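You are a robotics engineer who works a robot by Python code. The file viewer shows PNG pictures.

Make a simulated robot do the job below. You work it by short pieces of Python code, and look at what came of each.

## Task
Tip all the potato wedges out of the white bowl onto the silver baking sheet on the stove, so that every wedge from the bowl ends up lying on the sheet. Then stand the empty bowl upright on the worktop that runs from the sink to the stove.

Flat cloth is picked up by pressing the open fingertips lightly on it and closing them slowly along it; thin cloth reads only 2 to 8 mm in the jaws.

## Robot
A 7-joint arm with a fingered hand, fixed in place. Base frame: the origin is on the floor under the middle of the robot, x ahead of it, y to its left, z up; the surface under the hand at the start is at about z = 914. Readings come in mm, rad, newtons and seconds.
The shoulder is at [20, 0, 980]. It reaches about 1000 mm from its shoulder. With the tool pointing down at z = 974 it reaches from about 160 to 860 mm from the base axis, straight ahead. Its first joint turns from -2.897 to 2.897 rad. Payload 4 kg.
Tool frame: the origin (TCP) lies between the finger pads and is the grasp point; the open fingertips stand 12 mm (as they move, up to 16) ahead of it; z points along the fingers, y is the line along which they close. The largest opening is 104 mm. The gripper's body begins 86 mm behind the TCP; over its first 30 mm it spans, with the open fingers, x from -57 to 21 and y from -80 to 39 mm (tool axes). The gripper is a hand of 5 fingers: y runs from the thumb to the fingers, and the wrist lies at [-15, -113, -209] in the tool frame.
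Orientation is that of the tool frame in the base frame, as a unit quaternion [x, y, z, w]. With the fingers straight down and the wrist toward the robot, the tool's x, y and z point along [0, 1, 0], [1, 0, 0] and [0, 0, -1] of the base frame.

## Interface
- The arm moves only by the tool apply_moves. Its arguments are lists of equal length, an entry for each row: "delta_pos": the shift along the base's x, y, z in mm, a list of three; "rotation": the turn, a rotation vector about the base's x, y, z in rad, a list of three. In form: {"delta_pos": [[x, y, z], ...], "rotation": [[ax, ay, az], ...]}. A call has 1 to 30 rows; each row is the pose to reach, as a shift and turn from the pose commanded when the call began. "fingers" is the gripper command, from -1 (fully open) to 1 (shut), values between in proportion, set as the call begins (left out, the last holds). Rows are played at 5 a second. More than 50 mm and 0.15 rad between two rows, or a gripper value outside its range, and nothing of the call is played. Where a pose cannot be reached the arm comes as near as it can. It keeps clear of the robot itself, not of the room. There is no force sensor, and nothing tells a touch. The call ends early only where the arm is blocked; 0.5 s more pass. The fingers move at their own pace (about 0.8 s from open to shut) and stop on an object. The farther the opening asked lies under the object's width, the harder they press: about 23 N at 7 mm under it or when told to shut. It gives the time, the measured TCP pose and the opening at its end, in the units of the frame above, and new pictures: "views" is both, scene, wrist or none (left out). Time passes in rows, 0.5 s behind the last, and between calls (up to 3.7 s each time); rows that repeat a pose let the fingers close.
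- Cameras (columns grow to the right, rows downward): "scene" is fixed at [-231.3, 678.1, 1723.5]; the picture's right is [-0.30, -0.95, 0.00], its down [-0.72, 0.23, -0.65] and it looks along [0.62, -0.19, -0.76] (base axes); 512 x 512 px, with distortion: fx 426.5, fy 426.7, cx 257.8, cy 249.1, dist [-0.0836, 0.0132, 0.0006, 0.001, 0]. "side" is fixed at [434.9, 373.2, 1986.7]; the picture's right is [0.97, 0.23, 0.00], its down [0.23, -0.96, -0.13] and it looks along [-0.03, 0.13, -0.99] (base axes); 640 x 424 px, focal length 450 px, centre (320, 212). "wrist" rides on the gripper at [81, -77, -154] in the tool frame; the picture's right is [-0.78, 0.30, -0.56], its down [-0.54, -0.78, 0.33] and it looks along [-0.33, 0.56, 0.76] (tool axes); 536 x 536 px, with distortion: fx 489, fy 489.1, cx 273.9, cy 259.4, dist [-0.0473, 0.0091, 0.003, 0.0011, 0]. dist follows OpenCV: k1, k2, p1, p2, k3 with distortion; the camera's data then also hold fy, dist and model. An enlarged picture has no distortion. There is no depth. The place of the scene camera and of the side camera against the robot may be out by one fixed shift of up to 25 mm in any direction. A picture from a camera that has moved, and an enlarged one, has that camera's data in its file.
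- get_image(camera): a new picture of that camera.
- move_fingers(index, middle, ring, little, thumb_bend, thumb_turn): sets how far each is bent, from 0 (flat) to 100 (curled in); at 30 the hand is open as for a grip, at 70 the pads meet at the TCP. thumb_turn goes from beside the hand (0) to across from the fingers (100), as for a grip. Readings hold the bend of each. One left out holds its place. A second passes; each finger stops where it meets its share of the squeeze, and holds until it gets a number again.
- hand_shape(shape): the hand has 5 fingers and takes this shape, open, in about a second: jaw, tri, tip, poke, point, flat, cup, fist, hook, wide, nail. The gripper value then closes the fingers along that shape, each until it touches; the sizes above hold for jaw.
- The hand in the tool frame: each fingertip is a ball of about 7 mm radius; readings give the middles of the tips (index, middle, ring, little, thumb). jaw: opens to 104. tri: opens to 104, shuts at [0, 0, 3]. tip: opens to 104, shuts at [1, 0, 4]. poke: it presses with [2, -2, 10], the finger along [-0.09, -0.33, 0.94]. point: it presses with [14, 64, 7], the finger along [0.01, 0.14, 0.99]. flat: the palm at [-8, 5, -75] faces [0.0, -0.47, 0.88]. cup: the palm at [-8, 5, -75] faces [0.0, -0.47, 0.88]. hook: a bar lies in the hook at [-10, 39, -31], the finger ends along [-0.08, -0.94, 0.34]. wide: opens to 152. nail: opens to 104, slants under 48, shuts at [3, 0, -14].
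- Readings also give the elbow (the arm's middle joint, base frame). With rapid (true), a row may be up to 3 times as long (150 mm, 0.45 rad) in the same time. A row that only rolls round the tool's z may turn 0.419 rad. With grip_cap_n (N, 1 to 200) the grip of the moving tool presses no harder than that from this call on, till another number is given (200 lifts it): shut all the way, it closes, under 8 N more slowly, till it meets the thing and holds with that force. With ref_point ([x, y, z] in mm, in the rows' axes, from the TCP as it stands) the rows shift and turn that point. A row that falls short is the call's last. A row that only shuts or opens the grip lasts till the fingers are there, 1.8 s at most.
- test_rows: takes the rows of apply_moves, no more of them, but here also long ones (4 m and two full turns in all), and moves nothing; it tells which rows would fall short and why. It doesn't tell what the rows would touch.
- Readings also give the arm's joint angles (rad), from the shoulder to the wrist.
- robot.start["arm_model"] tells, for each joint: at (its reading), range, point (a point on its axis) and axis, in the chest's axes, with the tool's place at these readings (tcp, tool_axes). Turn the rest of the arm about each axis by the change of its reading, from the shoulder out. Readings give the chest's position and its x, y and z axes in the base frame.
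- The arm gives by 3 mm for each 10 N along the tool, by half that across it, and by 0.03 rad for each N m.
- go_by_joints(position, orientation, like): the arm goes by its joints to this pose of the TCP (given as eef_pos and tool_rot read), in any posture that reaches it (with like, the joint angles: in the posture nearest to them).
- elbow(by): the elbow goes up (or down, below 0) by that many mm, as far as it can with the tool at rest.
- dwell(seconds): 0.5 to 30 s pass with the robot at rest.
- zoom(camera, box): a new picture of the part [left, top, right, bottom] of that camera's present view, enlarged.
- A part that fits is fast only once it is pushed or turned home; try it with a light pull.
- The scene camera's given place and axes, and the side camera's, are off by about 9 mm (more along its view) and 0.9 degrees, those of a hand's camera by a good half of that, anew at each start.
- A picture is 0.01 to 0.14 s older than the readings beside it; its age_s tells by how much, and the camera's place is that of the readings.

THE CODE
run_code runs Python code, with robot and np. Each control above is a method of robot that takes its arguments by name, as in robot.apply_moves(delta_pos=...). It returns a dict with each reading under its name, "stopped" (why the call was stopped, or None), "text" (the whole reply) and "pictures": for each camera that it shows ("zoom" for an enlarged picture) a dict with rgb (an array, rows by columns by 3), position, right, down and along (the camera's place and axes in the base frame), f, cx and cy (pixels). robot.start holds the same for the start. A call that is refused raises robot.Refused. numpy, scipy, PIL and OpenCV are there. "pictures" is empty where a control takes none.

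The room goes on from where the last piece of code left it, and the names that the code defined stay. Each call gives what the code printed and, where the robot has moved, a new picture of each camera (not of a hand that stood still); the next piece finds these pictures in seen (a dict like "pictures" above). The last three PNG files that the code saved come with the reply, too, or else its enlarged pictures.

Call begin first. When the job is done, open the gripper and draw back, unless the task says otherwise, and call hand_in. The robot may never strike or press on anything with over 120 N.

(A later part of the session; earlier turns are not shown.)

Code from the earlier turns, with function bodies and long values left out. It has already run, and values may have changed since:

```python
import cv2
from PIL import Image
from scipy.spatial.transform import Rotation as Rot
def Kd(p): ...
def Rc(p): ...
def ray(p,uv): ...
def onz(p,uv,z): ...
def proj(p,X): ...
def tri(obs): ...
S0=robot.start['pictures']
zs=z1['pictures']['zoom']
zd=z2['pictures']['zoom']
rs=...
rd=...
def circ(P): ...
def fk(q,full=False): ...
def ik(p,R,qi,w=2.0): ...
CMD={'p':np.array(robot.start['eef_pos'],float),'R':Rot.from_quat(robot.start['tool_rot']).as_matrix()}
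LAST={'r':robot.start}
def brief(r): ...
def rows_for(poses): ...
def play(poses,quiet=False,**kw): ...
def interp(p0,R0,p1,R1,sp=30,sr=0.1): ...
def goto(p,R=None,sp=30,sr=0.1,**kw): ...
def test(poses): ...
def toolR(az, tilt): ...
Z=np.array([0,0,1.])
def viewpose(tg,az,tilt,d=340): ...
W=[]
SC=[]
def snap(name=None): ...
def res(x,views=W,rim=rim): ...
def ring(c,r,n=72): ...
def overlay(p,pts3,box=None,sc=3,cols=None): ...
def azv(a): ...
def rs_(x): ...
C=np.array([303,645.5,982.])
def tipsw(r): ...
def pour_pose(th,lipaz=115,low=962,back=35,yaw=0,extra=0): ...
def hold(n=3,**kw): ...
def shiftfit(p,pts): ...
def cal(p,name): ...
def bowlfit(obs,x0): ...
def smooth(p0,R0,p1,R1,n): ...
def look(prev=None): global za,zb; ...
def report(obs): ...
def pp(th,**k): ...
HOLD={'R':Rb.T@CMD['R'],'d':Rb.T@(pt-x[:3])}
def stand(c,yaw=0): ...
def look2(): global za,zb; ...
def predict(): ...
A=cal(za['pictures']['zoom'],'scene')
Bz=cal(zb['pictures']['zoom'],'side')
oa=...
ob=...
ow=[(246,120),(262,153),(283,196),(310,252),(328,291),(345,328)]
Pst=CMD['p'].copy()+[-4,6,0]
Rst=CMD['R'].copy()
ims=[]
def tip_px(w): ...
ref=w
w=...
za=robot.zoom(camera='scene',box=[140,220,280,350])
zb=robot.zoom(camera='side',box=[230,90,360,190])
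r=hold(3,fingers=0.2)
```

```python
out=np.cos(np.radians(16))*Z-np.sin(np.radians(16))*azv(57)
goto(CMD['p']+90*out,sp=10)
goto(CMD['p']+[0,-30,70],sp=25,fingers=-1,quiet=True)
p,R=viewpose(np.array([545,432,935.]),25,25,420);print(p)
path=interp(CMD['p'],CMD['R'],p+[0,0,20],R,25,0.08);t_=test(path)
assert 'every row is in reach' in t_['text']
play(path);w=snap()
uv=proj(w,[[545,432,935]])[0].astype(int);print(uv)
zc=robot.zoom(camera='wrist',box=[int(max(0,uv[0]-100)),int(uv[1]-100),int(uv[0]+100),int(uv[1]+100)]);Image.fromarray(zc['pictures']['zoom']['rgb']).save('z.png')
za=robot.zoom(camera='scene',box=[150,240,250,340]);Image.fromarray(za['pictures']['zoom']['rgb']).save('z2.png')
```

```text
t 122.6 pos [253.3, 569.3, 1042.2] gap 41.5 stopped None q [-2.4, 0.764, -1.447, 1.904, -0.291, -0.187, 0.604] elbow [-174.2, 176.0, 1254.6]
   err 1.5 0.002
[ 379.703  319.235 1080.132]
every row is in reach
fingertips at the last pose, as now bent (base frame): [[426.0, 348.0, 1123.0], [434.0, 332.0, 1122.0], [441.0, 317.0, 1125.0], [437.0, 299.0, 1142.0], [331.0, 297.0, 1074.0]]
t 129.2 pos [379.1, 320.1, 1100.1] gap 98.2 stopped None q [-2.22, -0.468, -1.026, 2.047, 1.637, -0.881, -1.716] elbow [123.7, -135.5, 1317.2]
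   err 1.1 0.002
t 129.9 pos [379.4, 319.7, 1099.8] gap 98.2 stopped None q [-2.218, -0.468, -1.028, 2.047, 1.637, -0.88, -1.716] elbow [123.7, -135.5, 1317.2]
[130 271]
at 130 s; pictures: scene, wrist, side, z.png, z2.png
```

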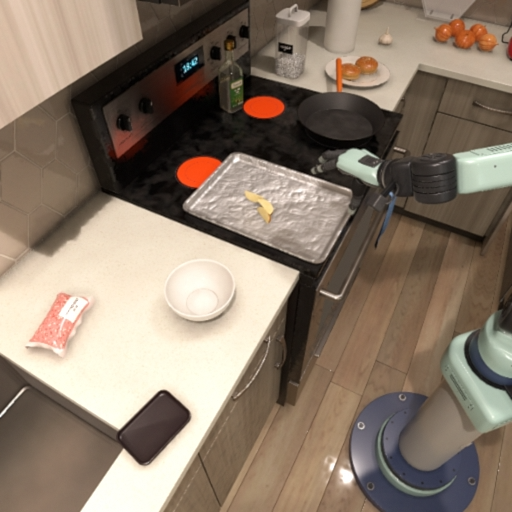

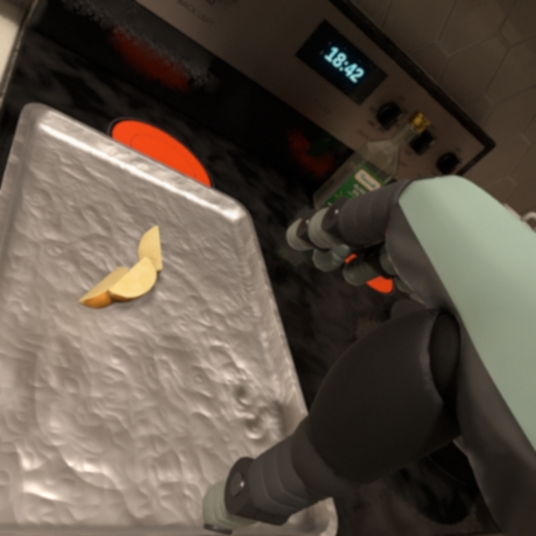

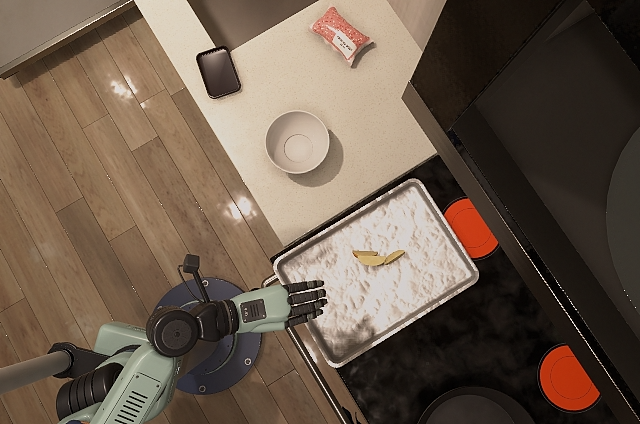

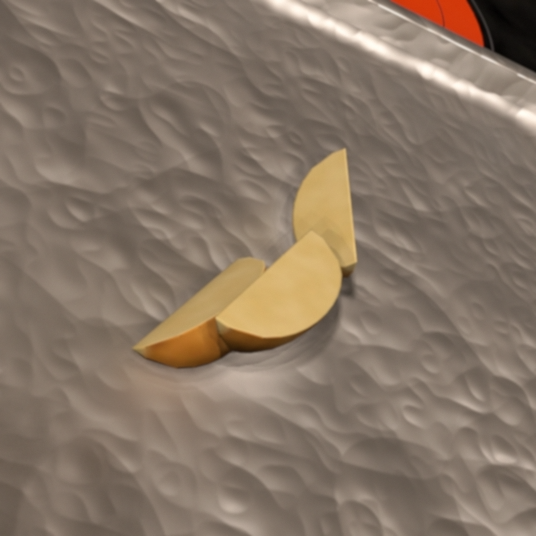

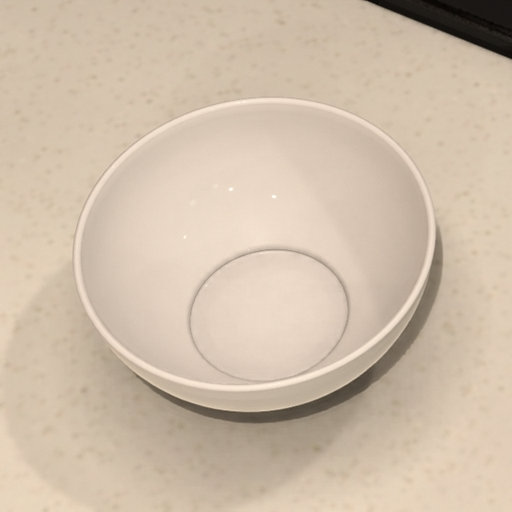

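```python
goto([345,320,1250],toolR(10,10),sp=25,sr=0.08)
snap()
ims=[]
for c in ('scene','side'):
    a=S0[c]['rgb'].astype(np.float32);b=SC[-1][c]['rgb'].astype(np.float32)
    d=np.clip(np.abs(cv2.GaussianBlur(a,(0,0),1)-cv2.GaussianBlur(b*a.mean()/b.mean(),(0,0),1))*3,0,255).astype(np.uint8)
    Image.fromarray(d).save(f'd_{c}.png')
```

```text
t 131.9 pos [346.2, 319.5, 1251.4] gap 98.2 stopped None q [-2.372, -0.286, -1.049, 1.463, 2.169, -1.412, -2.075] elbow [96.8, -74.2, 1343.5]
   err 1.9 0.005
t 132.6 pos [346.2, 319.6, 1251.4] gap 98.2 stopped None q [-2.372, -0.286, -1.049, 1.463, 2.168, -1.412, -2.073] elbow [96.8, -74.2, 1343.5]
at 133 s; pictures: scene, wrist, side, d_scene.png, d_side.png
```

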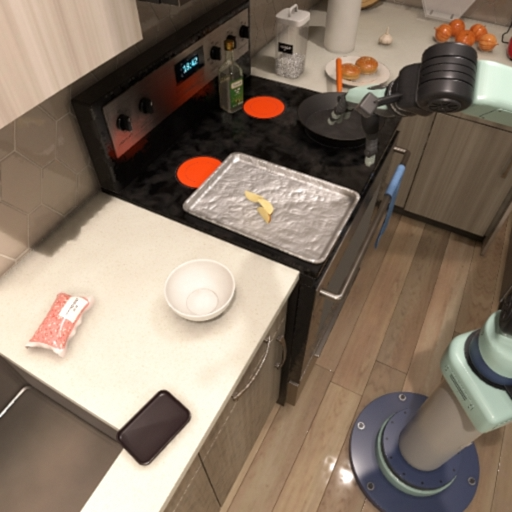

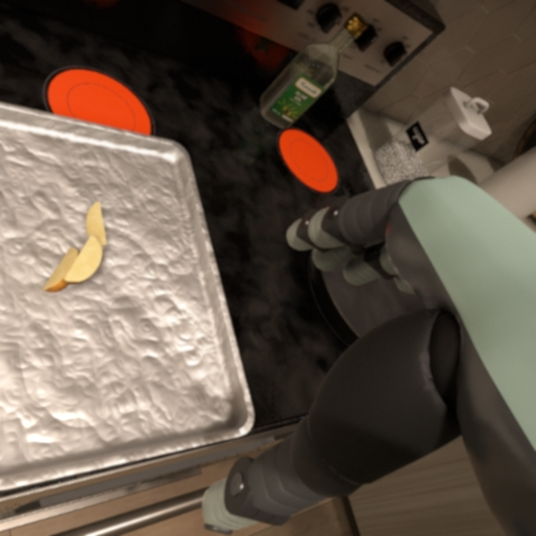

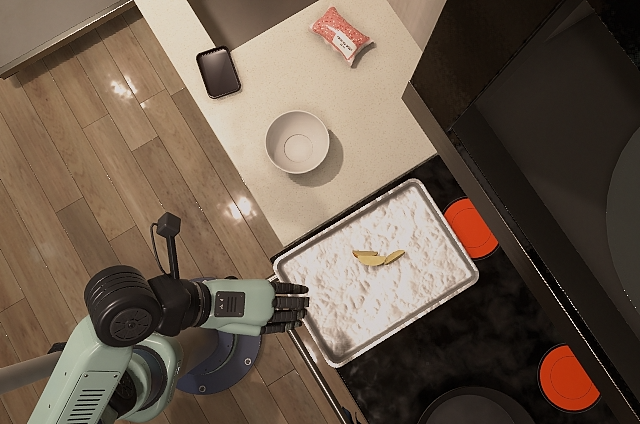

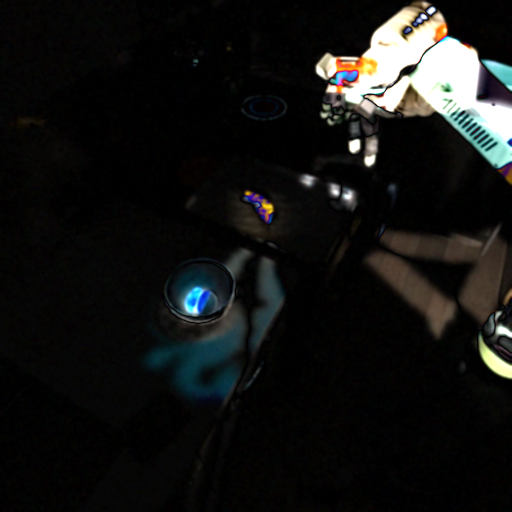

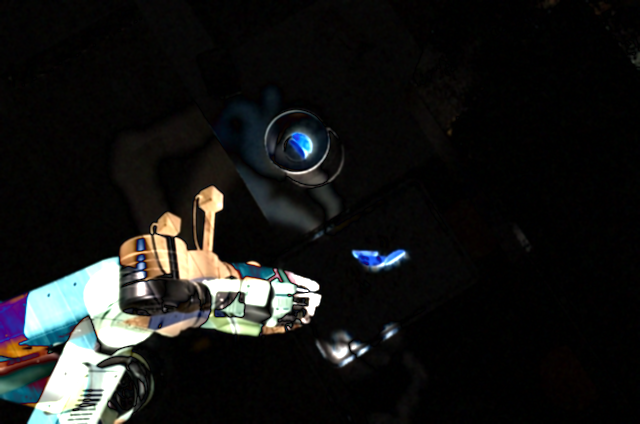

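Request:
hand_in()

```text
Handed in.
```

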